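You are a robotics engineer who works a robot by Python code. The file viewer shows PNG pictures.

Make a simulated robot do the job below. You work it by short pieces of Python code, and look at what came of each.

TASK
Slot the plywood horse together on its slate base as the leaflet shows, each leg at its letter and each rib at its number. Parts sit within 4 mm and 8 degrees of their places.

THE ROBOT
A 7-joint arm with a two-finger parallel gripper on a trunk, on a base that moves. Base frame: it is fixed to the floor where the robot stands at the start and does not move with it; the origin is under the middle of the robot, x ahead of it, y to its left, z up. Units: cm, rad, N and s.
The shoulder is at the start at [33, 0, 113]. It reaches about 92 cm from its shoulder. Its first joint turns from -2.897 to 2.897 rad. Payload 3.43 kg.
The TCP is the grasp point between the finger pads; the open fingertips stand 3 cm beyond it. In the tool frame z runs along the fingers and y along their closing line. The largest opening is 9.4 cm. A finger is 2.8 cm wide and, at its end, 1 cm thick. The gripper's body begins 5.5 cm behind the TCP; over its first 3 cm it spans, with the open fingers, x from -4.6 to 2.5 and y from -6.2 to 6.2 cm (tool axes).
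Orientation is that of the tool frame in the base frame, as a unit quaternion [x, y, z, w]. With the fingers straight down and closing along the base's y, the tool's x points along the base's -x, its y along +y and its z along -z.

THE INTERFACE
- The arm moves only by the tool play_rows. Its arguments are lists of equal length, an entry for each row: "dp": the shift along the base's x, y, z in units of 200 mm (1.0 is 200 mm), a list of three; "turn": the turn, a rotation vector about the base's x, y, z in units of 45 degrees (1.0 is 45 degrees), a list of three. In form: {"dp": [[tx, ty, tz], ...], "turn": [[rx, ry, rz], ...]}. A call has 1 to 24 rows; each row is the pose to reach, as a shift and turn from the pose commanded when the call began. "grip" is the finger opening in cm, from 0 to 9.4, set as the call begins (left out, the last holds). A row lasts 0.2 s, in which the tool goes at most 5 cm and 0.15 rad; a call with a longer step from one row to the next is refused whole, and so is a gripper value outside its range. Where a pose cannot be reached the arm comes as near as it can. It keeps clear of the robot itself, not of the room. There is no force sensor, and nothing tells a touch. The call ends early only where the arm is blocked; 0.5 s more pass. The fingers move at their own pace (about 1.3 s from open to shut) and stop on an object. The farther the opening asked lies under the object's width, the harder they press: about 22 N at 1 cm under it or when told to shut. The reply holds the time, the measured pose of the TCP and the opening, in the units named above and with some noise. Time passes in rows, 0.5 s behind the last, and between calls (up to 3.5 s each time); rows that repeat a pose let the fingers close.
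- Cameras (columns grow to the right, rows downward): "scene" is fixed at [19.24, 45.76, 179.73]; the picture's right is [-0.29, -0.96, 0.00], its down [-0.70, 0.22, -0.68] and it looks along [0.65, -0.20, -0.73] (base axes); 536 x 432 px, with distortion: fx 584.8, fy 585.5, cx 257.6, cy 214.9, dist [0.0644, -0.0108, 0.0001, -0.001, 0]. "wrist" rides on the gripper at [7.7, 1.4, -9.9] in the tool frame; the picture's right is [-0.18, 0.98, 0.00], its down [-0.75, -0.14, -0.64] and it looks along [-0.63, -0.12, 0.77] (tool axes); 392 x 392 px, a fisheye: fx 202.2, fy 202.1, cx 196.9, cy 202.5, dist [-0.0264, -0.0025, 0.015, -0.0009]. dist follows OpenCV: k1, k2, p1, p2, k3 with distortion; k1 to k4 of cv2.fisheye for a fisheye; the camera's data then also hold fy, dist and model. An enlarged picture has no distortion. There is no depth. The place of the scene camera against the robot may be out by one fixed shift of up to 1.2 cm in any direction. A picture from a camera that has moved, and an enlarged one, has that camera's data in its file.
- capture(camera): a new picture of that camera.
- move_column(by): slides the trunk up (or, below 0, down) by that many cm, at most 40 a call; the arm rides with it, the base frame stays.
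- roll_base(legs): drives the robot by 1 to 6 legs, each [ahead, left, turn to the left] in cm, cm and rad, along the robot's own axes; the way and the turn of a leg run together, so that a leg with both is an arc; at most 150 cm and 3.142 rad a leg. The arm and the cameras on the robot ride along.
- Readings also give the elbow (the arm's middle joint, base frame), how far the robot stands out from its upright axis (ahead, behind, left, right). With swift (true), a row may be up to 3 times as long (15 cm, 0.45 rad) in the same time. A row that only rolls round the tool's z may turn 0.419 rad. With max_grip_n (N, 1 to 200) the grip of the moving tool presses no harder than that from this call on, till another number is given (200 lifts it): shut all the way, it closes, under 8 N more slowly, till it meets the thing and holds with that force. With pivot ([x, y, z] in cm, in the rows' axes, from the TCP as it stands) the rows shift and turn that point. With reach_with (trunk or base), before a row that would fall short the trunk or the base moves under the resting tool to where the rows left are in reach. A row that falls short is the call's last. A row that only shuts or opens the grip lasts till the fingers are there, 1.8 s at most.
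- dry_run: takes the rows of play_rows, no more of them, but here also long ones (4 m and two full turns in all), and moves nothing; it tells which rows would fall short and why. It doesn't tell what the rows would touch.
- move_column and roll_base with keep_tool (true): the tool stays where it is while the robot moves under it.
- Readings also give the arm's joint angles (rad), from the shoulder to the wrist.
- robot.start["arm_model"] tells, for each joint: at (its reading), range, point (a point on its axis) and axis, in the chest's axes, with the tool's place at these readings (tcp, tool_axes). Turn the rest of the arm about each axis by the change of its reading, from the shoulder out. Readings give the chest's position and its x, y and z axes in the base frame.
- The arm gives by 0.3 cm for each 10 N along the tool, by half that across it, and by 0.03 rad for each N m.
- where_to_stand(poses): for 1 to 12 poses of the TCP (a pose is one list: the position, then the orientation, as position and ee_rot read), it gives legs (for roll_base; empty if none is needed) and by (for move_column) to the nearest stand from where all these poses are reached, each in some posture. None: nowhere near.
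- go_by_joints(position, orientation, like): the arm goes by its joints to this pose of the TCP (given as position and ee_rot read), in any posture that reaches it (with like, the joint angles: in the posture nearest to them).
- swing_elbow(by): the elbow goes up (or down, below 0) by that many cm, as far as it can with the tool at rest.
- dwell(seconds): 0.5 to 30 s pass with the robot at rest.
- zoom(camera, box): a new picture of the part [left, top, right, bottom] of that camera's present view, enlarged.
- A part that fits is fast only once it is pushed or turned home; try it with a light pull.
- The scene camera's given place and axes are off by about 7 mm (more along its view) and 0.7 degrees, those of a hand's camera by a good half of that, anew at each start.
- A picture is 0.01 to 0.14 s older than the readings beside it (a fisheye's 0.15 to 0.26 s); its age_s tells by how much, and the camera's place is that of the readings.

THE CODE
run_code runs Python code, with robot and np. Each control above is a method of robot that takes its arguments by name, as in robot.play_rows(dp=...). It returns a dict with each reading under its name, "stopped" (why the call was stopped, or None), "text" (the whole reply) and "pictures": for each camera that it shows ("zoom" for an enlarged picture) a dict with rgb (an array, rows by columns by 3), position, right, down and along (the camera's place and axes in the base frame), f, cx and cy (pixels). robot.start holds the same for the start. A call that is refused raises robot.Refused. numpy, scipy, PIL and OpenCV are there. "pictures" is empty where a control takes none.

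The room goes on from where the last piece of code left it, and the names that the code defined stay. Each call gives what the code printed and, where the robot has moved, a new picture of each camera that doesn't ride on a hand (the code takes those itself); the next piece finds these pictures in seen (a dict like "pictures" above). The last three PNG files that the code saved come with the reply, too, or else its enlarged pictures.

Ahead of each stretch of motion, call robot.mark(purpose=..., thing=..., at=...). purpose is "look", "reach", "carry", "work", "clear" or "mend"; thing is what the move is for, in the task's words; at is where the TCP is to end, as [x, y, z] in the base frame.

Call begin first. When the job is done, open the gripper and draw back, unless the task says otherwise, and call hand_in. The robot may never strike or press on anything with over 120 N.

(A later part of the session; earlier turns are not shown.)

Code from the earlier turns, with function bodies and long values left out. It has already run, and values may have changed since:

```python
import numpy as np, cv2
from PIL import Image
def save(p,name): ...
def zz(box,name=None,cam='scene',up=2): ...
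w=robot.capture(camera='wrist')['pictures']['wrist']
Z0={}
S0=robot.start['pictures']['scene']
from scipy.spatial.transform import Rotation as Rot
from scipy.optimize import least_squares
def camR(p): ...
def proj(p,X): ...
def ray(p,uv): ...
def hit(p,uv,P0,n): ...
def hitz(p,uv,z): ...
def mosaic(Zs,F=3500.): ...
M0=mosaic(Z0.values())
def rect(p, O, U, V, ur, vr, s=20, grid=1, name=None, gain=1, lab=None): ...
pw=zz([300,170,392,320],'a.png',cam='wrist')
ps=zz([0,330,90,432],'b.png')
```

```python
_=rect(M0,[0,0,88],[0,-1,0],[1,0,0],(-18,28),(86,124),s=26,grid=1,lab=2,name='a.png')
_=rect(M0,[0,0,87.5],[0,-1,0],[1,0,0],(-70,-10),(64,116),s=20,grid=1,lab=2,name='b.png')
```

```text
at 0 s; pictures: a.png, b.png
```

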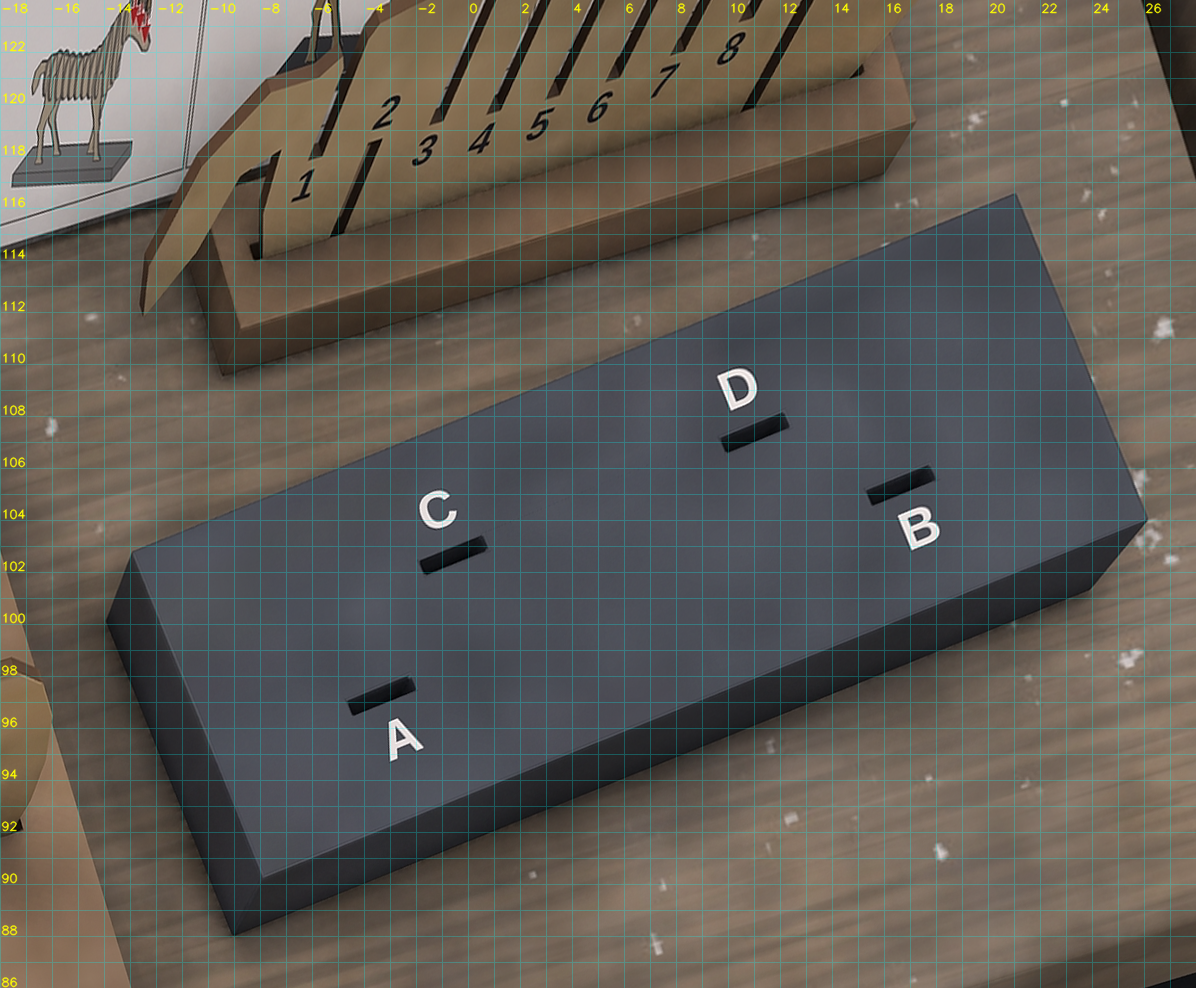

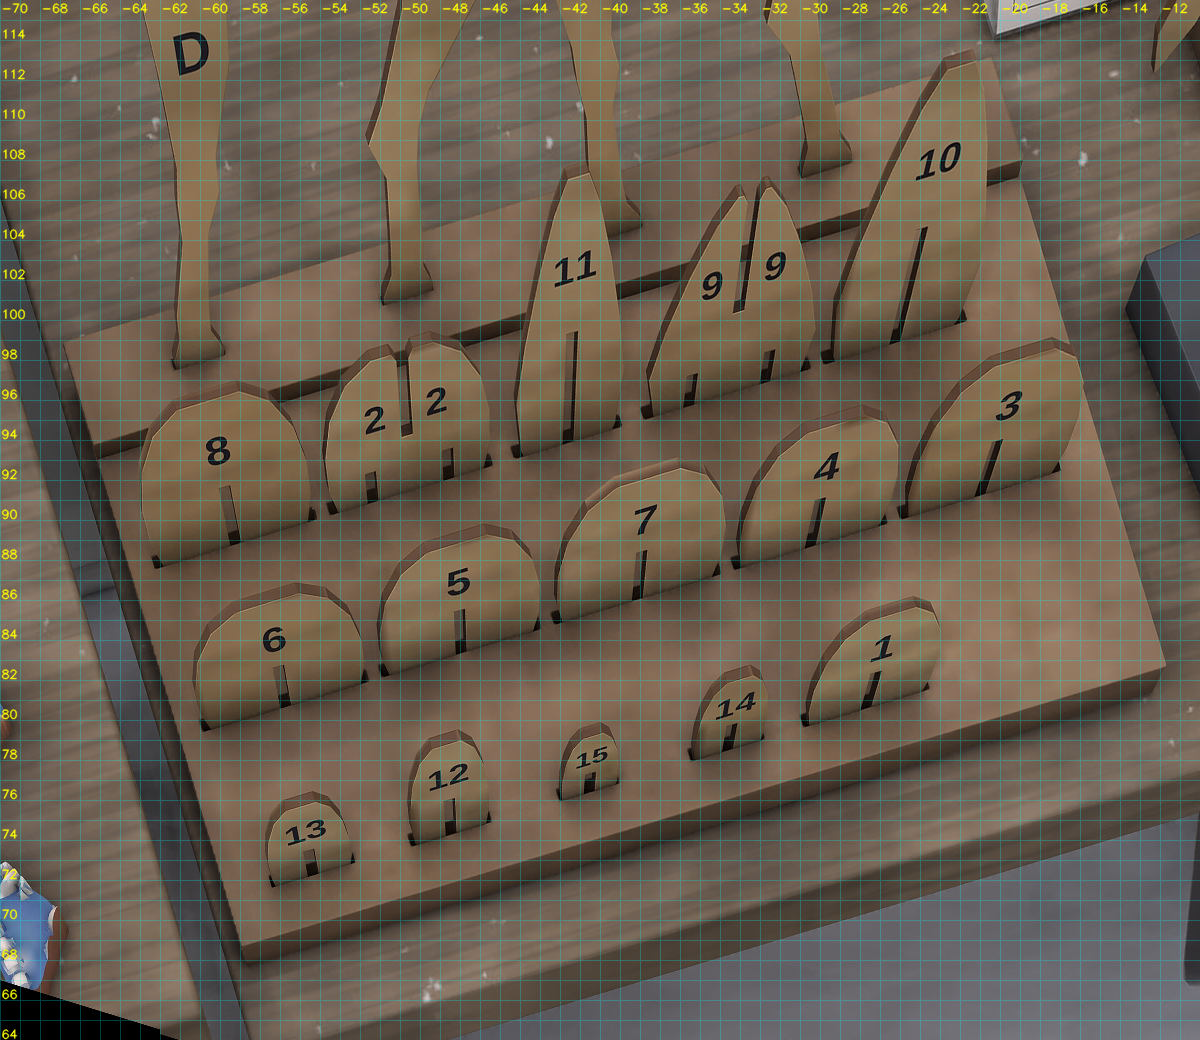

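```python
def frame(yaw_deg):
    t=np.radians(yaw_deg); a=np.array([np.sin(t),-np.cos(t),0]); b=np.array([np.cos(t),np.sin(t),0]); return a,b
Zu=np.array([0,0,1.])
def uvx(u,x,z): return np.array([x,-u,z])
def relift(P,z,cam=S0):
    o=np.asarray(cam['position']); return o+(P-o)*(z-o[2])/(P[2]-o[2])
a_s,b_s=frame(17.1)
Os=relift(uvx(-8.05,114.0,88),87.7); print(Os, relift(uvx(15.2,121.2,88),87.7))
_=rect(M0,Os,a_s,Zu,(-8,36),(-3,25),s=28,grid=1,lab=2,name='a.png')
a_r,b_r=frame(16.9)
Ol=relift(uvx(-61.3,97.55,87.5),88.1)
_=rect(M0,Ol,a_r,Zu,(-4,38),(-2,22),s=28,grid=1,lab=2,name='b.png')
O3=relift(uvx(-62.2,87.55,87.5),87.1);O2=relift(uvx(-59.8,79.45,87.5),87.1);O1=relift(uvx(-56.4,71.65,87.5),87.1)
print(Ol,O3,O2,O1)
ims=[rect(M0,O3,a_r,Zu,(-2,48),(-1,16),s=25,grid=1,lab=2),rect(M0,O2,a_r,Zu,(-2,48),(-1,9),s=25,grid=1,lab=2),rect(M0,O1,a_r,Zu,(-2,48),(-1,8),s=25,grid=1,lab=2)]
Image.fromarray(np.vstack(ims)).save('c.png')
```

```text
[114.31    7.927  87.7  ] [121.533 -15.399  87.7  ]
[97.041 61.199 88.1  ] [87.846 62.271 87.1  ] [79.711 59.861 87.1  ] [71.877 56.446 87.1  ]
at 0 s; pictures: a.png, b.png, c.png
```

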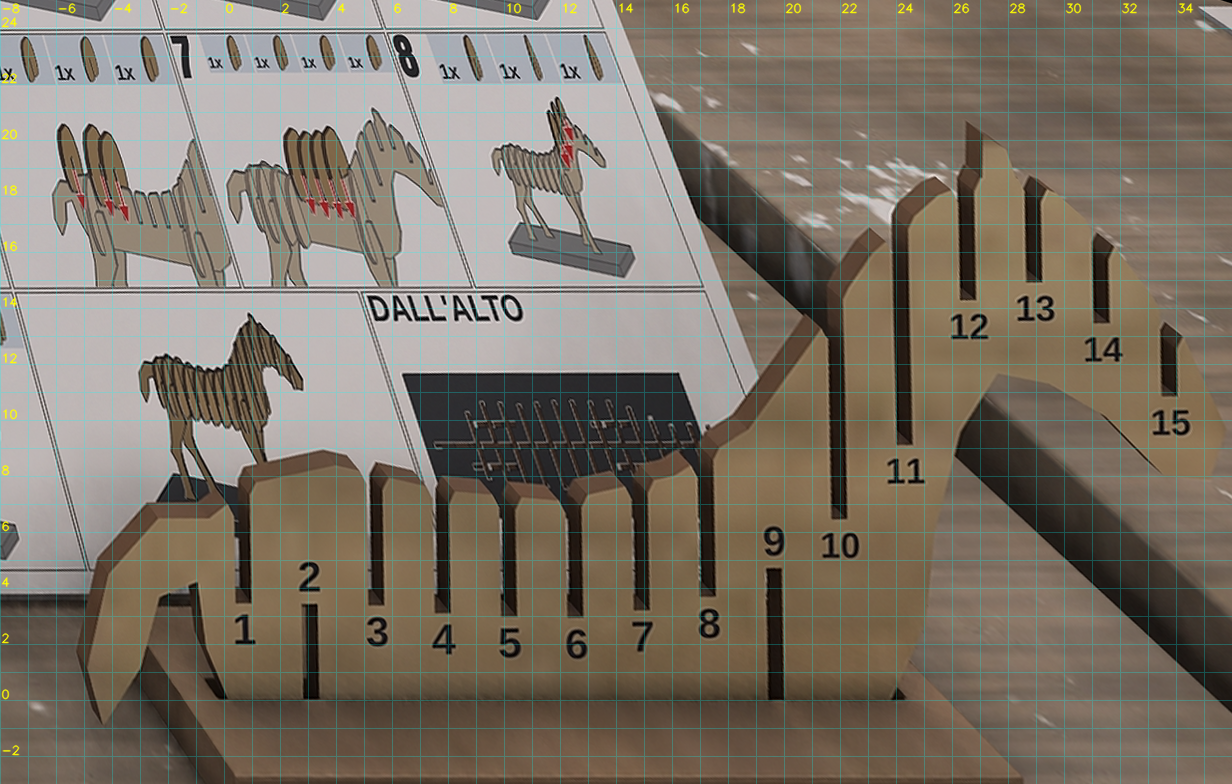

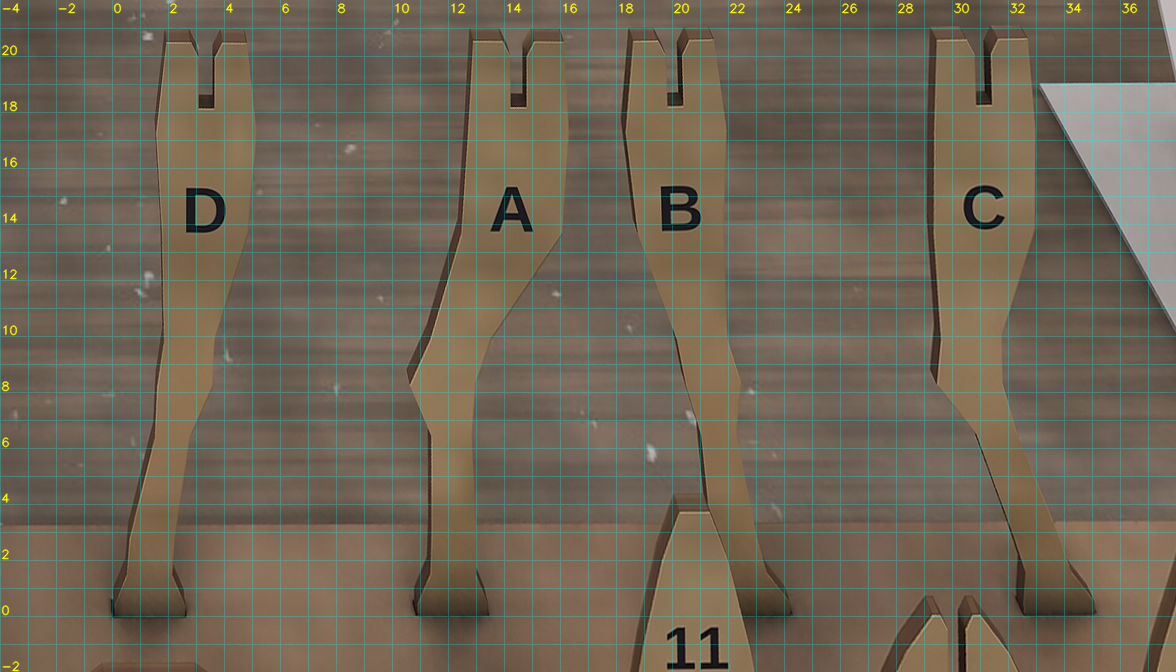

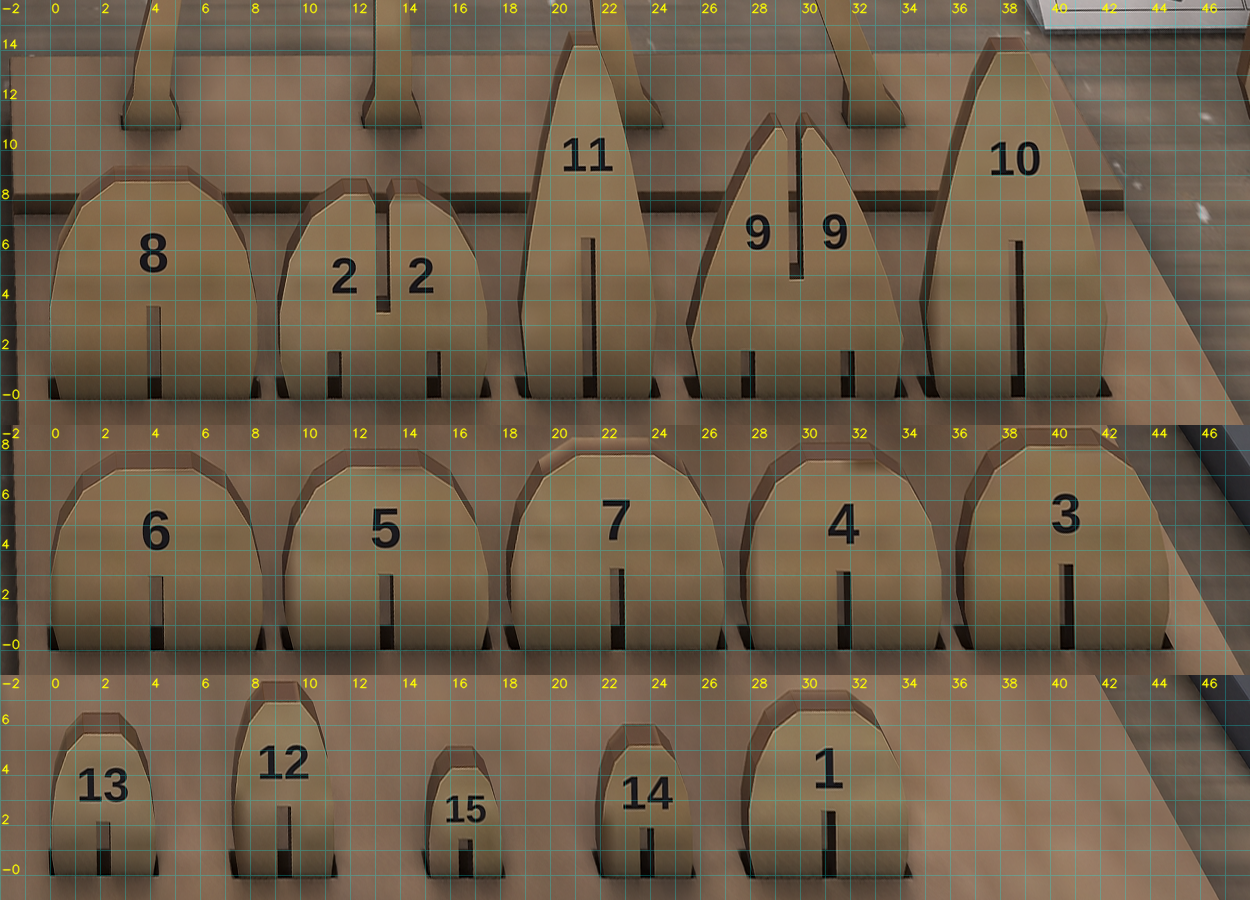

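```python
W0=w
pf=zz([70,130,320,270],'a.png',cam='wrist',up=2.6)
_=rect(W0,[0,0,0],[0,-1,0],[1,0,0],(-130,110),(-80,130),s=4,grid=10,lab=20,name='b.png')
_=zz([330,200,536,432],'c.png')
```

```text
at 0 s; pictures: a.png, b.png, c.png
```

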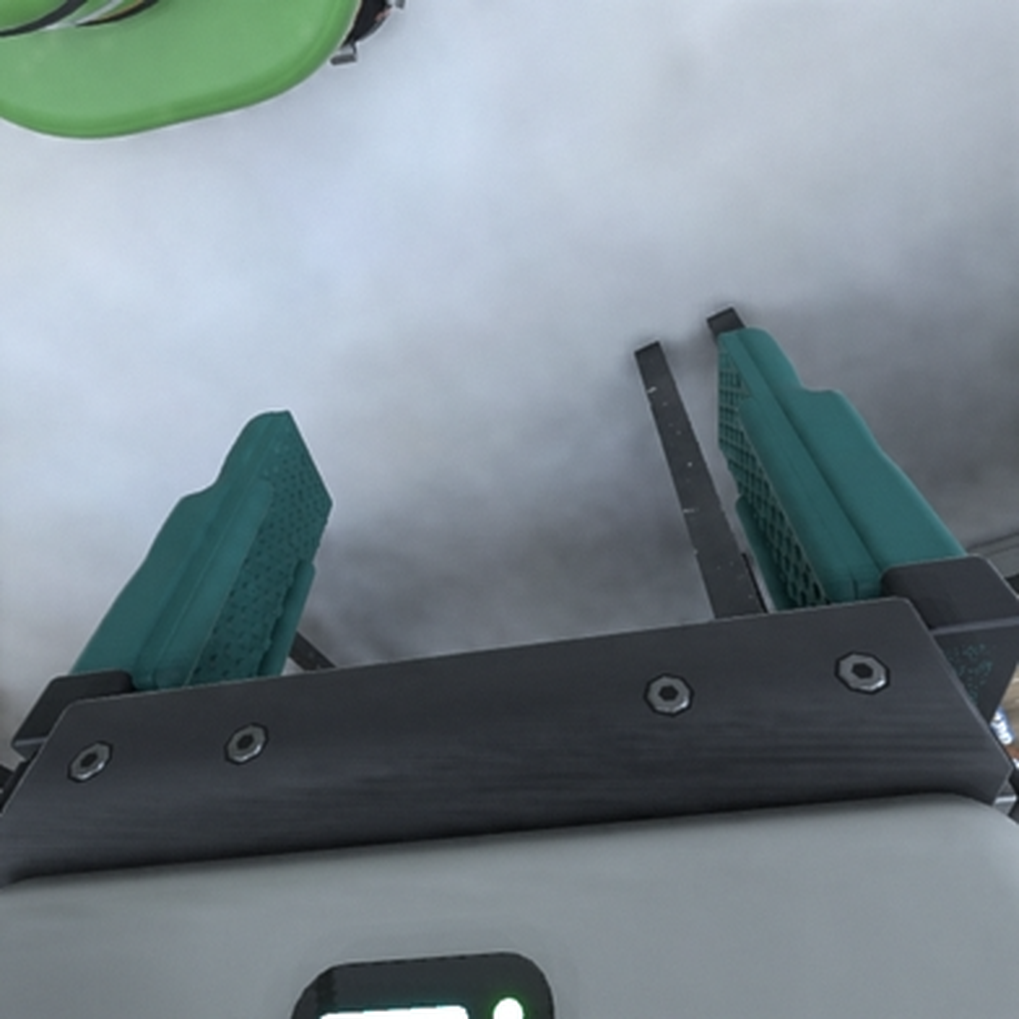

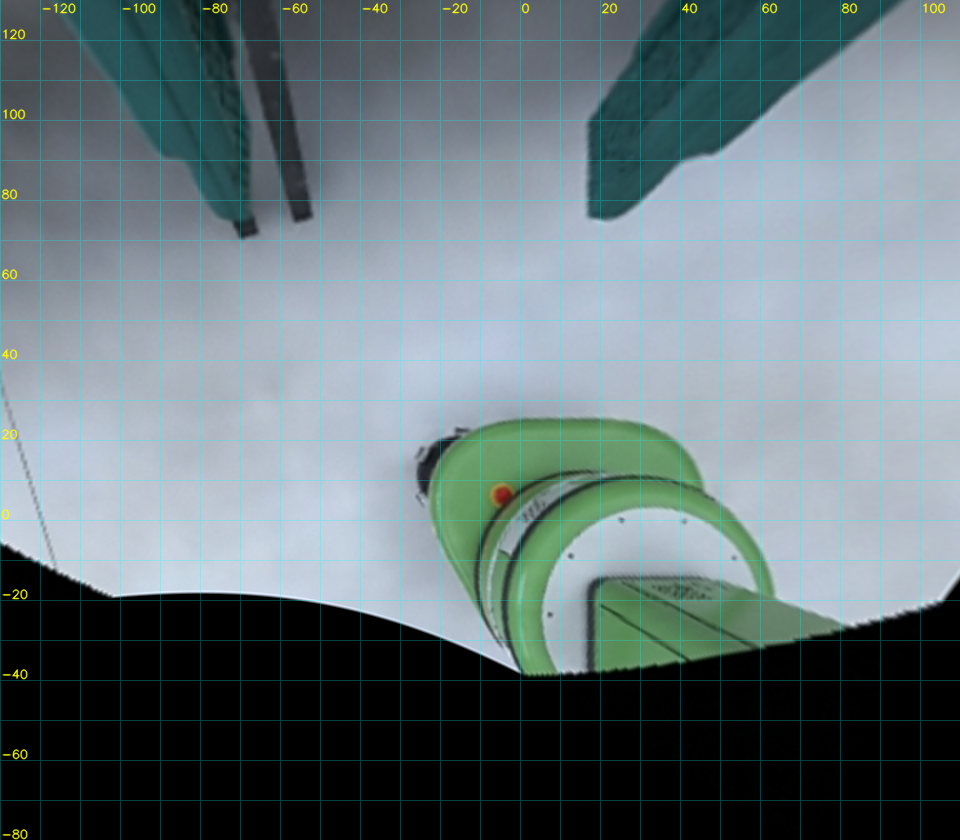

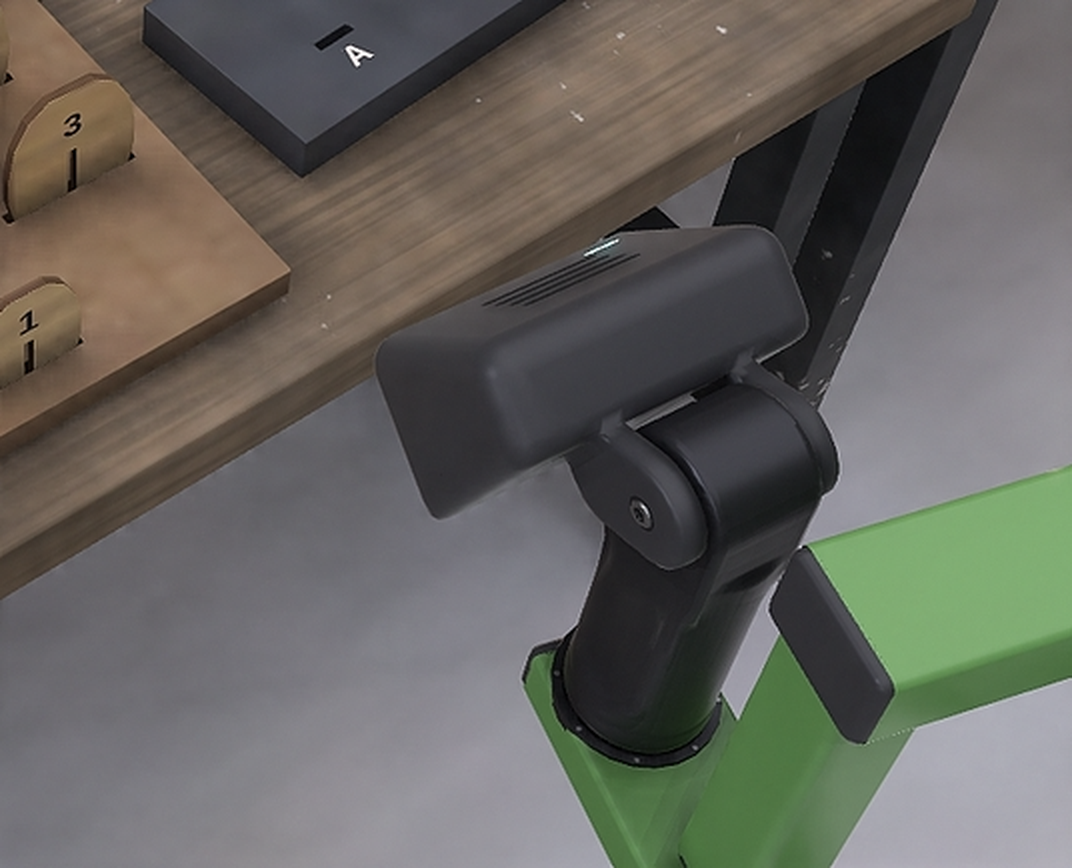

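```python
def virt(p,dirv,up=(0,0,1),f=500,size=(900,900),name=None):
    d=np.asarray(dirv,float); d/=np.linalg.norm(d); r=np.cross(d,up); r/=np.linalg.norm(r); dn=np.cross(d,r)
    q=dict(position=np.asarray(p['position']),right=r,down=dn,along=d,f=f,cx=size[0]/2,cy=size[1]/2)
    uu,vv=np.meshgrid(np.arange(size[0]),np.arange(size[1])); D=ray(q,np.stack([uu,vv],-1))
    m=proj(p,q['position']+D*10).astype(np.float32); q['rgb']=cv2.remap(p['rgb'],m[...,0],m[...,1],cv2.INTER_CUBIC)
    if name: Image.fromarray(q['rgb']).save(name)
    return q
def tri(obs):
    A=np.zeros((3,3));b=np.zeros(3)
    for p,uv in obs:
        d=ray(p,np.array(uv,float)); P=np.eye(3)-np.outer(d,d); A+=P;b+=P@np.asarray(p['position'])
    X=np.linalg.solve(A,b)
    return X,[float(np.linalg.norm(np.cross(ray(p,np.array(uv,float)),X-p['position']))) for p,uv in obs]
q=virt(W0,[1,-1,0],f=500,name='a.png')
print(ray(W0,np.array([120/2.5,878/2.5])), ray(S0,np.array([472,372.])))
print(tri([(W0,(120/2.5,878/2.5)),(S0,(472,372))]))
```

```text
[ 0.66  -0.751  0.018] [ 0.328 -0.447 -0.832]
(array([ 43.704,  11.822, 117.029]), [0.34495925513633585, 0.3449592551363535])
at 0 s; pictures: a.png
```

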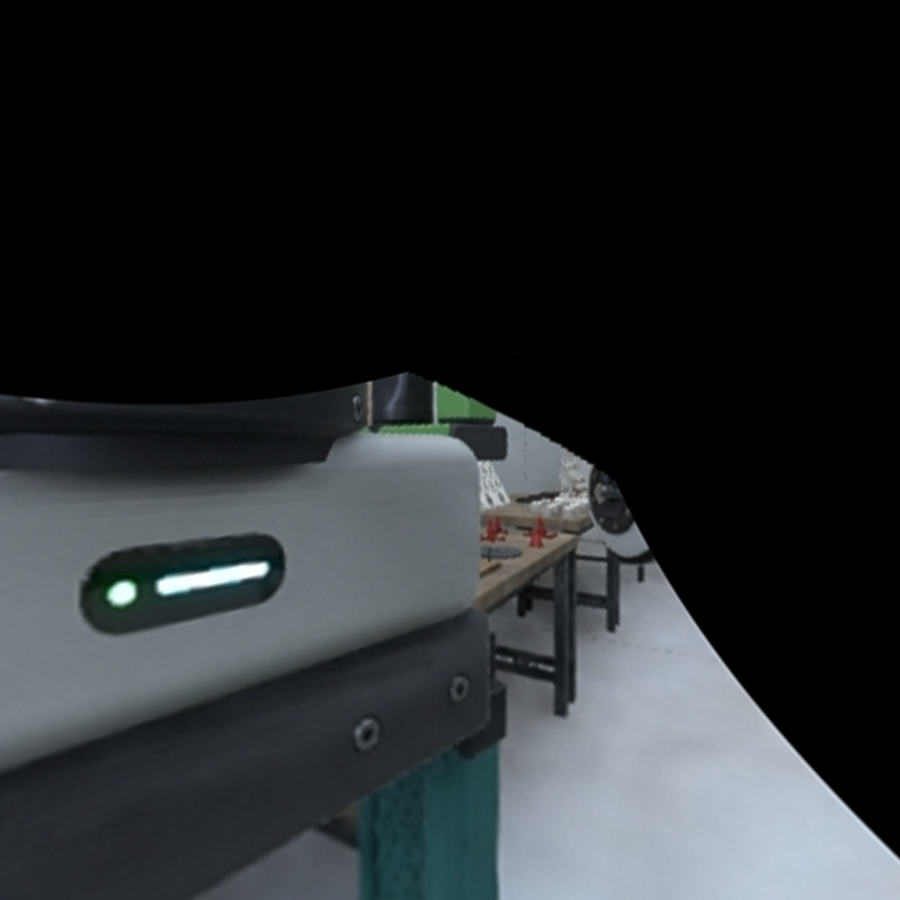

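```python
def toolcam(p,pos,quat):
    R=Rot.from_quat(quat).as_matrix(); q=dict(p)
    q['position']=R.T@(np.asarray(p['position'])-np.asarray(pos))
    for k in('right','down','along'): q[k]=R.T@np.asarray(p[k])
    return q
r=robot.zoom(camera='wrist',box=[70,130,320,270]); print(r.keys()); print(r['text'])
pl=zz([75,160,155,255],cam='wrist'); pr=zz([245,135,325,235],cam='wrist')
st=robot.start
tl=toolcam(pl,st['position'],st['ee_rot']);tr=toolcam(pr,st['position'],st['ee_rot'])
print({k:v for k,v in tl.items() if k!='rgb'})
a=rect(tl,[1.4,0,0],[0,1,0],[0,0,-1],(-9,-3),(-4,7),s=70,grid=.5,lab=1);b=rect(tr,[1.4,0,0],[0,1,0],[0,0,-1],(3,9),(-4,7),s=70,grid=.5,lab=1)
Image.fromarray(np.hstack([a,b])).save('a.png')
a=rect(tl,[0,-4.7,0],[1,0,0],[0,0,-1],(-3,4),(-4,7),s=70,grid=.5,lab=1);b=rect(tr,[0,4.7,0],[1,0,0],[0,0,-1],(-3,4),(-4,7),s=70,grid=.5,lab=1)
Image.fromarray(np.hstack([a,b])).save('b.png')
```

```text
dict_keys(['stopped', 'text', '1.27 times; it has an f, cx and cy of its own', 'pictures'])
1.27 times; it has an f, cx and cy of its own
{'position': array([ 7.71,  1.39, -9.92]), 'right': array([-0.186,  0.983,  0.001]), 'down': array([-0.752, -0.142, -0.643]), 'along': array([-0.632, -0.12 ,  0.766]), 'f': 703.7, 'cx': 522.5, 'cy': 174.2, 'age_s': 0.254}
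at 0 s; pictures: a.png, b.png
```

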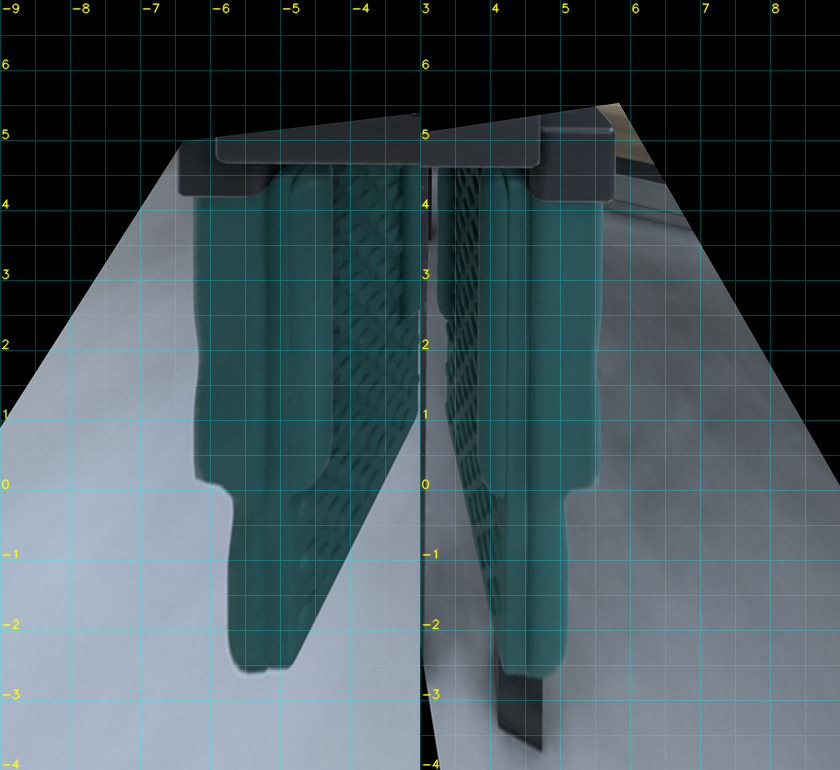

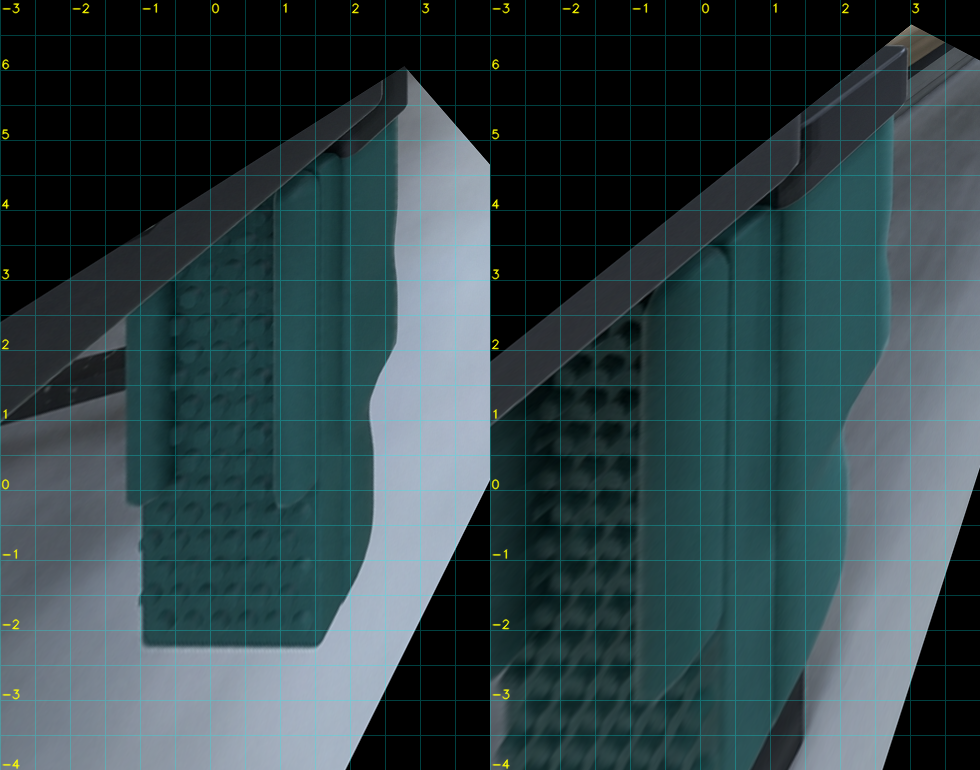

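```python
P=[];A=[]
for i in range(12):
    r=robot.capture(camera='wrist'); p=r['pictures']['wrist']; P.append(p['position']);A.append(np.r_[p['right'],p['along']])
print(r.keys(), r['text'])
print(np.mean(P,0),np.std(P,0)); print(np.std(A,0)*1000)
print(repr(P[0]),P[1],P[2])
r=robot.dry_run(dp=[[0,0,0.01]],turn=[[0,0,0]]); print(r)
```

```text
dict_keys(['stopped', 'text', 'taken', 'pictures']) taken
[ 16.96  41.77 116.32] [0. 0. 0.]
[0. 0. 0. 0. 0. 0.]
array([ 16.96,  41.77, 116.32]) [ 16.96  41.77 116.32] [ 16.96  41.77 116.32]
{'stopped': None, 'text': 'every row is in reach', 'every row is in reach': '', 'pictures': {}}
at 0 s; pictures: scene
```

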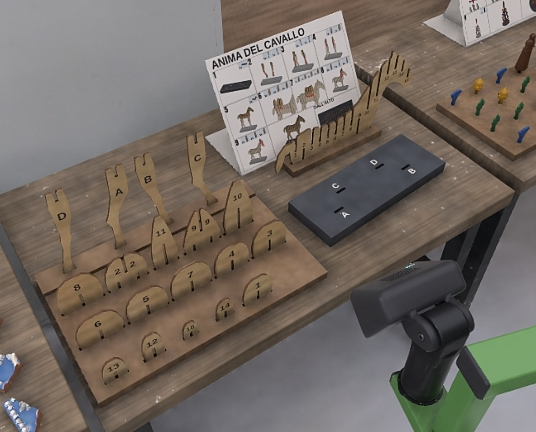

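```python
AM=robot.start['arm_model']; q0=np.array(AM['at']); RNG=np.array(AM['range']); PT=np.array(AM['point']); AX=np.array(AM['axis']); AX/=np.linalg.norm(AX,axis=1)[:,None]
T0R=np.array(AM['tool_axes']).T; T0p=np.array(AM['tcp'])
def fk(q):
    R=np.eye(3);t=np.zeros(3); pts=[]
    for i in range(7):
        pts.append(R@PT[i]+t)
        Ri=Rot.from_rotvec(AX[i]*(q[i]-q0[i])).as_matrix()
        t=t+R@(PT[i]-Ri@PT[i]); R=R@Ri
    return R@T0p+t,R@T0R,np.array(pts)
def toolR(xdir,tilt_deg=0):
    # xdir: horizontal direction of the camera side; tilt>0 leans the hand's body toward that side
    x=np.asarray(xdir,float)/np.linalg.norm(xdir); t=np.radians(tilt_deg)
    z=-Zu*np.cos(t)-x*np.sin(t); xx=x*np.cos(t)-Zu*np.sin(t); y=np.cross(z,xx)
    return np.stack([xx,y,z],1)
def ik(P,R,S,hd,qi,w=0.3):
    Rb=Rot.from_euler('z',hd).as_matrix(); Pc=Rb.T@(np.asarray(P)-S); Rc=Rb.T@R
    mid=RNG.mean(1); half=(RNG[:,1]-RNG[:,0])/2
    def f(q):
        p,r,pts=fk(q); return np.r_[p-Pc,30*Rot.from_matrix(r@Rc.T).as_rotvec(),w*((q-mid)/half)**3,0.02*(q-qi)]
    s=least_squares(f,np.clip(qi,RNG[:,0]+1e-3,RNG[:,1]-1e-3),bounds=(RNG[:,0],RNG[:,1]))
    p,r,pts=fk(s.x); return s.x,np.linalg.norm(f(s.x)[:6]),Rb@pts[3]+S
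a_b,b_b=frame(22.05)
K={'legC':([106.3,31.5,109],toolR(-a_r)),'legD':([98,58,109],toolR(-a_r)),'legDup':([98,58,130],toolR(-a_r)),'slotC':([102,3,109],toolR(-a_b)),'slotB':([104,-13,109],toolR(-a_b)),
 'rib2':([92,50,96],toolR(-a_r)),'on9':([106,-12.5,117],toolR(-b_b)),'spine':([118.5,-5,94],toolR(-a_s)),'spineup':([104,-7,124],toolR(-a_b)),
 'rib1':([80,30,95],toolR(-a_r,25)),'rib13':([72,57,93],toolR(-a_r,25)),'rib8':([88,61.5,96],toolR(-a_r,25)),'on1':([96,3,113],toolR(-b_b,25)),'on11':([105,-18,136],toolR(-b_b,25)),'on15':([109,-27,119],toolR(-b_b,25))}
for S,hd in (([61,12,133],.3),([63,14,135],.3)):
    S=np.array(S,float); q=q0.copy(); q[0]=-0.8; print(S)
    for k,(P,R) in K.items():
        q,e,el=ik(P,R,S,hd,q); print(k.ljust(8),q.round(2),round(e,2),el.round(0))
print(robot.where_to_stand(poses=[list(P)+list(Rot.from_matrix(R).as_quat()) for k,(P,R) in K.items() if k not in('legC','slotC','on9')]))
```

```text
[ 61.  12. 133.]
legC     [-0.94  1.56  1.65  1.6  -1.55 -1.49  0.91] 0.0 [ 77.  46. 132.]
legD     [-1.23  1.53  1.61  1.16 -1.54 -1.52  1.64] 0.0 [ 66.  49. 131.]
legDup   [-1.19  1.83  1.48  1.03 -1.75 -1.78  1.7 ] 0.0 [ 68.  47. 143.]
slotC    [-0.43  1.58  1.67  1.88 -1.54 -1.47  0.04] 0.0 [ 91.  34. 133.]
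slotB    [ 0.    1.56  1.65  1.59 -1.56 -1.49 -0.11] 0.0 [ 98.  19. 132.]
rib2     [-1.41  1.33  1.75  1.51 -1.33 -1.38  1.42] 0.0 [ 60.  48. 123.]
on9      [-0.    1.67  1.57  1.52 -1.67 -1.58 -1.61] 0.0 [ 97.  19. 137.]
spine    [ 0.02  1.25  1.56  0.96 -1.3  -1.4   0.57] 0.0 [ 96.  18. 121.]
spineup  [-0.16  1.77  1.46  1.65 -1.78 -1.66 -0.03] 0.0 [ 95.  25. 141.]
rib1     [-1.85  1.21  2.    2.07 -1.47 -1.27  1.33] 0.0 [ 45.  42. 119.]
rib13    [-1.82  1.23  1.77  1.22 -1.68 -1.51  2.17] 0.0 [ 46.  43. 120.]
rib8     [-1.34  1.23  1.56  0.77 -1.69 -1.58  2.16] 0.0 [ 62.  47. 121.]
on1      [-0.37  1.73  1.63  2.31 -1.26 -1.61 -2.04] 0.0 [ 92.  32. 139.]
on11     [ 0.21  1.99  1.4   1.43 -1.53 -1.87 -1.7 ] 0.0 [ 95.  11. 149.]
on15     [ 0.46  1.74  1.61  1.21 -1.31 -1.66 -1.73] 0.0 [ 97.   2. 139.]
[ 63.  14. 135.]
legC     [-0.96  1.53  1.68  1.7  -1.52 -1.47  0.83] 0.0 [ 78.  48. 133.]
legD     [-1.3   1.5   1.64  1.3  -1.52 -1.49  1.57] 0.0 [ 66.  51. 132.]
legDup   [-1.27  1.81  1.48  1.21 -1.77 -1.74  1.61] 0.0 [ 67.  50. 144.]
slotC    [-0.39  1.55  1.71  1.92 -1.5  -1.45 -0.05] 0.0 [ 94.  35. 134.]
slotB    [ 0.05  1.53  1.67  1.61 -1.52 -1.47 -0.17] 0.0 [100.  20. 133.]
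rib2     [-1.46  1.3   1.79  1.6  -1.28 -1.37  1.38] 0.0 [ 60.  50. 124.]
on9      [ 0.04  1.65  1.59  1.56 -1.65 -1.55 -1.68] 0.0 [100.  20. 138.]
spine    [ 0.04  1.21  1.57  1.   -1.26 -1.38  0.5 ] 0.0 [ 97.  19. 122.]
spineup  [-0.12  1.75  1.49  1.7  -1.76 -1.63 -0.11] 0.0 [ 98.  25. 142.]
rib1     [-1.91  1.2   2.09  2.11 -1.41 -1.23  1.33] 0.0 [ 45.  43. 120.]
rib13    [-1.89  1.2   1.81  1.28 -1.64 -1.49  2.17] 0.0 [ 46.  44. 121.]
rib8     [-1.44  1.2   1.61  0.91 -1.68 -1.54  2.12] 0.0 [ 61.  49. 121.]
on1      [-0.27  1.72  1.69  2.33 -1.23 -1.62 -2.16] 0.0 [ 96.  31. 140.]
on11     [ 0.26  1.98  1.43  1.47 -1.54 -1.85 -1.78] 0.0 [ 97.  11. 150.]
on15     [ 0.51  1.72  1.64  1.21 -1.31 -1.66 -1.79] 0.0 [ 98.   3. 140.]
{'stopped': None, 'text': 'legs: [[37.5, 15.0, 0.0]]\nby: 10.0', 'legs': [[37.5, 15.0, 0.0]], 'by': 10.0, 'pictures': {}}
at 0 s; pictures: scene
```

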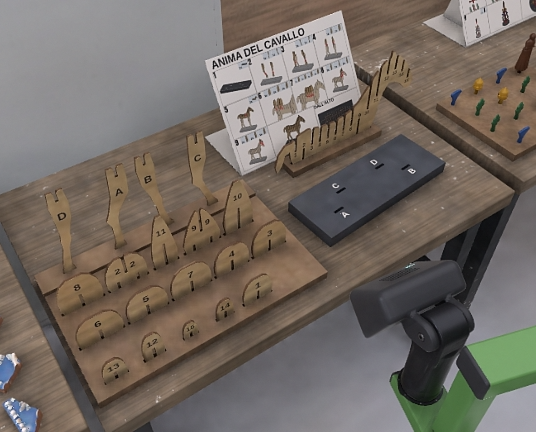

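```python
robot.mark(purpose='reach',thing='leg C',at=[44.4,49,129.4])
r=robot.move_column(by=23); print(r['text'])
hd=0.35; O=np.array([66,14])-33*np.array([np.cos(hd),np.sin(hd)]); print(O)
# arc leg: displacement along own axes such that the end lies at O
c,s=np.sin(hd)/hd,(1-np.cos(hd))/hd
leg=np.linalg.solve(np.array([[c,-s],[s,c]]),O); print(leg)
r=robot.roll_base(legs=[[float(leg[0]),float(leg[1]),hd]]); print(r['text']); print(r['position'],r['ee_rot'])
last=r
```

```text
time: 3.2
position: [24.76, 40.41, 129.27]
ee_rot: [0.0, 1.0, 0.0, 0.0]
width: 9.42
joint angles: [-2.639, 1.522, 1.133, 1.829, -1.641, -2.007, 0.805]
elbow: [2.19, 20.67, 135.5]
trunk travel left (down, up): [-55.5, 5.5]
robot x, y, heading: [0.27, 0.16, -0.001]
stands out: [55.0, 45.0, 50.5, 29.0]
chest position: [32.86, -0.08, 135.77]
chest axes: [[1.0, 0.0, 0.0], [0.0, 1.0, -0.0001], [0.0, 0.0001, 1.0]]
[35.001  2.684]
[35.112 -3.468]
time: 6.4
position: [44.26, 49.04, 129.35]
ee_rot: [-0.172, 0.985, 0.0, 0.0]
width: 9.42
joint angles: [-2.637, 1.525, 1.131, 1.829, -1.642, -2.009, 0.803]
elbow: [29.92, 22.96, 135.91]
trunk travel left (down, up): [-55.3, 5.7]
robot x, y, heading: [34.93, 2.5, 0.343]
stands out: [55.0, 45.0, 50.4, 30.1]
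chest position: [65.89, 13.88, 135.89]
chest axes: [[0.9406, 0.3395, -0.0001], [-0.3395, 0.9406, -0.0001], [0.0, 0.0001, 1.0]]
[44.26, 49.04, 129.35] [-0.172, 0.985, 0.0, 0.0]
at 6 s; pictures: scene
```

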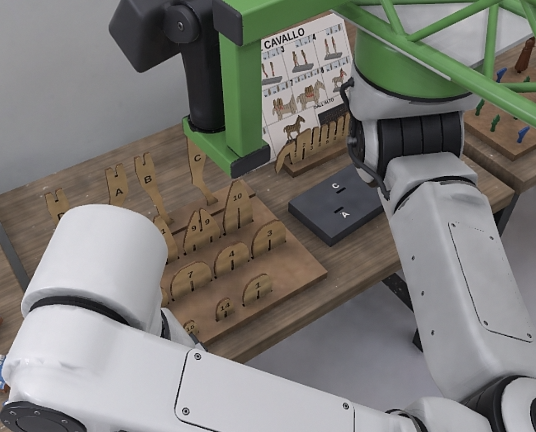

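```python
from scipy.spatial.transform import Slerp
CMD=[np.array(last['position'],float),Rot.from_quat(last['ee_rot']).as_matrix()]
LOG=[]
def mkrows(wps,v=4.2,w=0.135,blend=4.0,acc=1.6,vend=None,nmin=1):
    # wps: list of (pos,R[,vmax]); smooth corners, ramped speed
    Ps=[CMD[0]]+[np.asarray(x[0],float) for x in wps]; Rs=[CMD[1]]
    for x in wps: Rs.append(Rs[-1] if x[1] is None else x[1])
    vs=[x[2] if len(x)>2 else v for x in wps]
    L=[max(np.linalg.norm(Ps[i+1]-Ps[i]),Rot.from_matrix(Rs[i+1]@Rs[i].T).magnitude()*v/w,1e-4) for i in range(len(wps))]
    S=np.r_[0,np.cumsum(L)]; n=max(int(S[-1]/0.02),20); s=np.linspace(0,S[-1],n); ds=s[1]
    P=np.stack([np.interp(s,S,np.array(Ps)[:,k]) for k in range(3)],1)
    Q=Slerp(S,Rot.from_matrix(np.array(Rs)))(np.clip(s,0,S[-1])).as_quat()
    for i in range(1,n):
        if Q[i]@Q[i-1]<0: Q[i]*=-1
    if len(wps)>1 and blend>0:
        k=np.minimum(np.minimum(np.arange(n),np.arange(n)[::-1]),int(blend/ds)); idx=np.arange(n)
        def sm(A):
            C=np.vstack([np.zeros(A.shape[1]),np.cumsum(A,0)]); return (C[idx+k+1]-C[idx-k])/(2*k+1)[:,None]
        P=sm(P);Q=sm(Q)
    vm=np.array(vs)[np.clip(np.searchsorted(S,s,side='right')-1,0,len(vs)-1)].astype(float)
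    vm[0]=min(vm[0],0.5*acc); vm[-1]=min(vm[-1],vend or 0.4*acc)
    for i in range(1,n): vm[i]=min(vm[i],np.sqrt(vm[i-1]**2+2*acc*ds))
    for i in range(n-2,-1,-1): vm[i]=min(vm[i],np.sqrt(vm[i+1]**2+2*acc*ds))
    t=np.r_[0,np.cumsum(ds/((vm[1:]+vm[:-1])/2))]; N=max(int(np.ceil(t[-1])),nmin)
    tt=np.linspace(0,t[-1],N+1)[1:]
    Pp=np.stack([np.interp(tt,t,P[:,k]) for k in range(3)],1); Qq=np.stack([np.interp(tt,t,Q[:,k]) for k in range(4)],1)
    return Pp,Rot.from_quat(Qq).as_matrix()
def enc(Pp,Rr):
    dp=((Pp-CMD[0])/20).tolist(); turn=(Rot.from_matrix(Rr@CMD[1].T).as_rotvec()/(np.pi/4)).tolist(); return dp,turn
def meas(r): return np.array(r['position'],float),Rot.from_quat(r['ee_rot']).as_matrix()
def report(r):
    p,R=meas(r); print('t',r['time'],'pos',p,'err',p-CMD[0],'rot err',(Rot.from_matrix(R@CMD[1].T).as_rotvec()*1000).round(0),'w',r['width'],'q',np.round(r['joint angles'],2),'elb',np.round(r['elbow']),'chest',r['chest position'][2], 'STOP '+str(r['stopped']) if r['stopped'] else '')
def play(Pp,Rr,grip=None,**kw):
    global last
    N=len(Pp); parts=int(np.ceil(N/24)); cuts=np.linspace(0,N,parts+1).round().astype(int)
    for i in range(parts):
        a,b=cuts[i],cuts[i+1]; dp,turn=enc(Pp[a:b],Rr[a:b]); k=dict(kw)
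        if grip is not None and i==0: k['grip']=grip
        r=robot.play_rows(dp=dp,turn=turn,**k); last=r
        CMD[0],CMD[1]=Pp[b-1].copy(),Rr[b-1].copy(); LOG.append((CMD[0].copy(),CMD[1].copy(),{x:y for x,y in r.items() if x!='pictures'}))
        if r['stopped']:
            report(r); print(r['text']); raise RuntimeError('stopped')
    report(r); return r
def go(wps,grip=None,play_kw={},**kw):
    Pp,Rr=mkrows(wps,**kw); return play(Pp,Rr,grip,**play_kw)
def dry(wps,**kw):
    Pp,Rr=mkrows(wps,**kw); N=len(Pp)
    if N>24: i=np.linspace(0,N-1,24).round().astype(int); Pp,Rr=Pp[i],Rr[i]
    dp,turn=enc(Pp,Rr); print(N,'rows:',robot.dry_run(dp=dp,turn=turn)['text'])
Rleg=toolR(-a_r)
dry([([72,55,122],Rleg)]); dry([([72,55,122],Rleg),([90,35,122],Rleg),([106.3,31.5,116],Rleg),([106.3,31.5,108],Rleg)])
dry([([72,55,122],Rleg),([98,58,116],Rleg),([98,58,133],Rleg),([107,-10,133],Rleg)])
```

```text
14 rows: every row is in reach
27 rows: every row is in reach
41 rows: would fall short: row 13, 14, 15, 16, 17, 18, 19, 20, 21, 22, 23, 24 (row 13: the arm would meet the robot's body; short by 2.3 cm and 0.0 rad; another posture of the arm reaches the last pose; with reach_with the robot looks for a place from which the rows are in reach)
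at 6 s; pictures: scene
```

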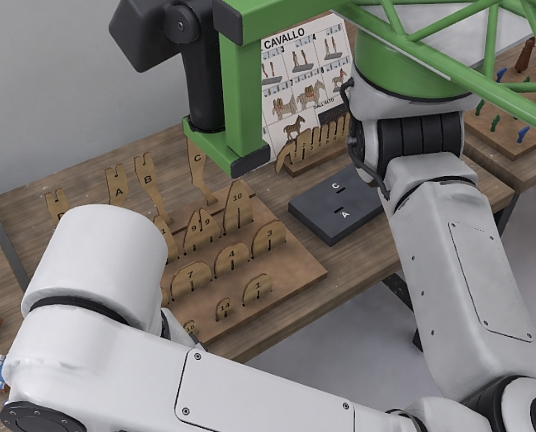

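```python
VIEWS={}
def wtiles(region=(20,0,380,260),t=90,ov=8):
    x0,y0,x1,y1=region; nx=int(np.ceil((x1-x0-ov)/(t-ov))); ny=int(np.ceil((y1-y0-ov)/(t-ov))); out=[]
    for x in np.linspace(x0,max(x1-t,x0),nx):
        for y in np.linspace(y0,max(y1-t,y0),ny):
            try: out.append(robot.zoom(camera='wrist',box=[int(x),int(y),int(x)+t,int(y)+t])['pictures']['zoom'])
            except robot.Refused as e: print('refused',x,y,e)
    return out
def wview(key,region=(30,20,370,260),t=80,F=800.):
    full=robot.capture(camera='wrist')['pictures']['wrist']; T=wtiles(region,t)
    m=mosaic(T,F); m['tcp']=meas(last); m['cmd']=(CMD[0].copy(),CMD[1].copy()); m['width']=last['width']; m['full']=full; m['q']=last['joint angles']; VIEWS[key]=m; return m
def show(p,name,maxw=1300,gain=1):
    im=Image.fromarray(np.clip(p['rgb'].astype(float)*gain,0,255).astype(np.uint8)); s=min(1,maxw/max(im.size))
    if s<1: im=im.resize((int(im.width*s),int(im.height*s)),Image.LANCZOS)
    im.save(name); return s
robot.mark(purpose='reach',thing='leg C',at=[106.3,31.5,108])
go([([76,60,116],Rleg)])
m=wview('v1'); print(m['rgb'].shape,m['position'],m['right'],m['along']); show(m,'a.png')
```

```text
t 9.5 pos [ 76.14  60.07 115.82] err [ 0.14  0.07 -0.18] rot err [-3.  2. -1.] w 9.42 q [-1.87  1.55  1.54  1.69 -1.56 -1.61  1.81] elb [ 46.  46. 135.] chest 135.92 
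(2111, 3430, 3) [ 75.2   67.84 125.74] [ 0.994  0.106 -0.001] [ 0.067 -0.641 -0.765]
at 9 s; pictures: scene, a.png
```

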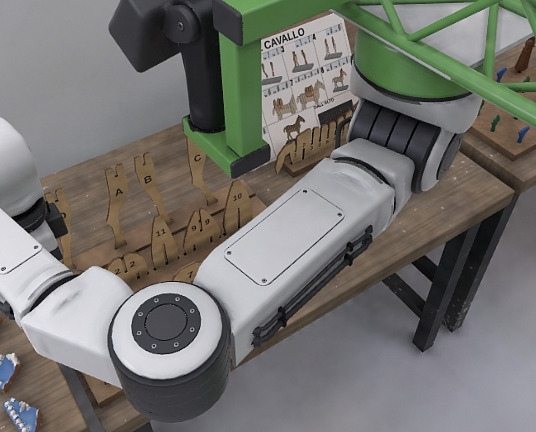

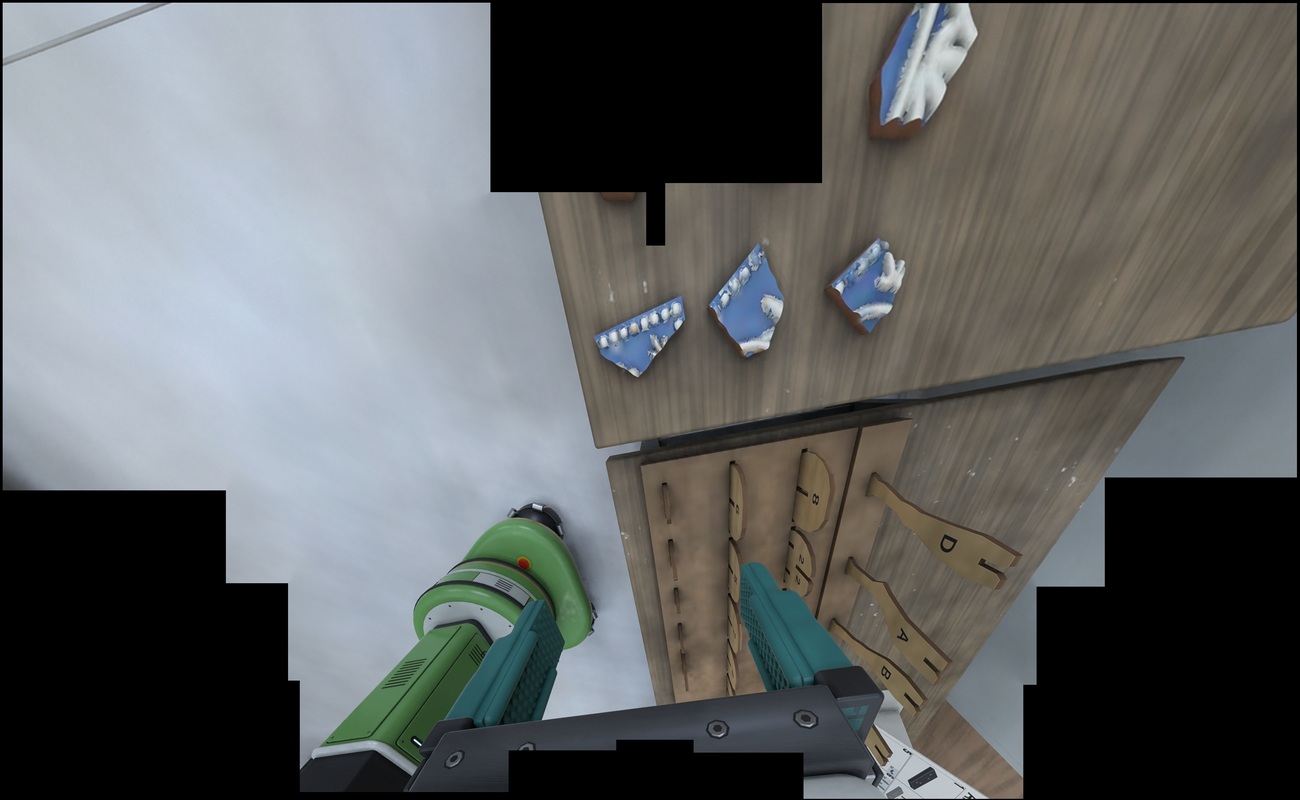

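```python
go([([93,35,116],Rleg)],grip=3.0)
m=wview('v2',region=(60,50,350,260)); print(m['rgb'].shape,m['position'],m['right'],m['along']); show(m,'a.png')
```

```text
t 12.0 pos [ 93.04  34.98 115.94] err [ 0.04 -0.02 -0.06] rot err [ 4.  2. -1.] w 2.97 q [-1.36  1.41  1.45  2.14 -1.5  -1.76  0.85] elb [ 65.  51. 130.] chest 136.0 
(1405, 1968, 3) [ 92.29  42.71 125.75] [ 0.994  0.109 -0.001] [ 0.069 -0.635 -0.769]
at 12 s; pictures: scene, a.png
```

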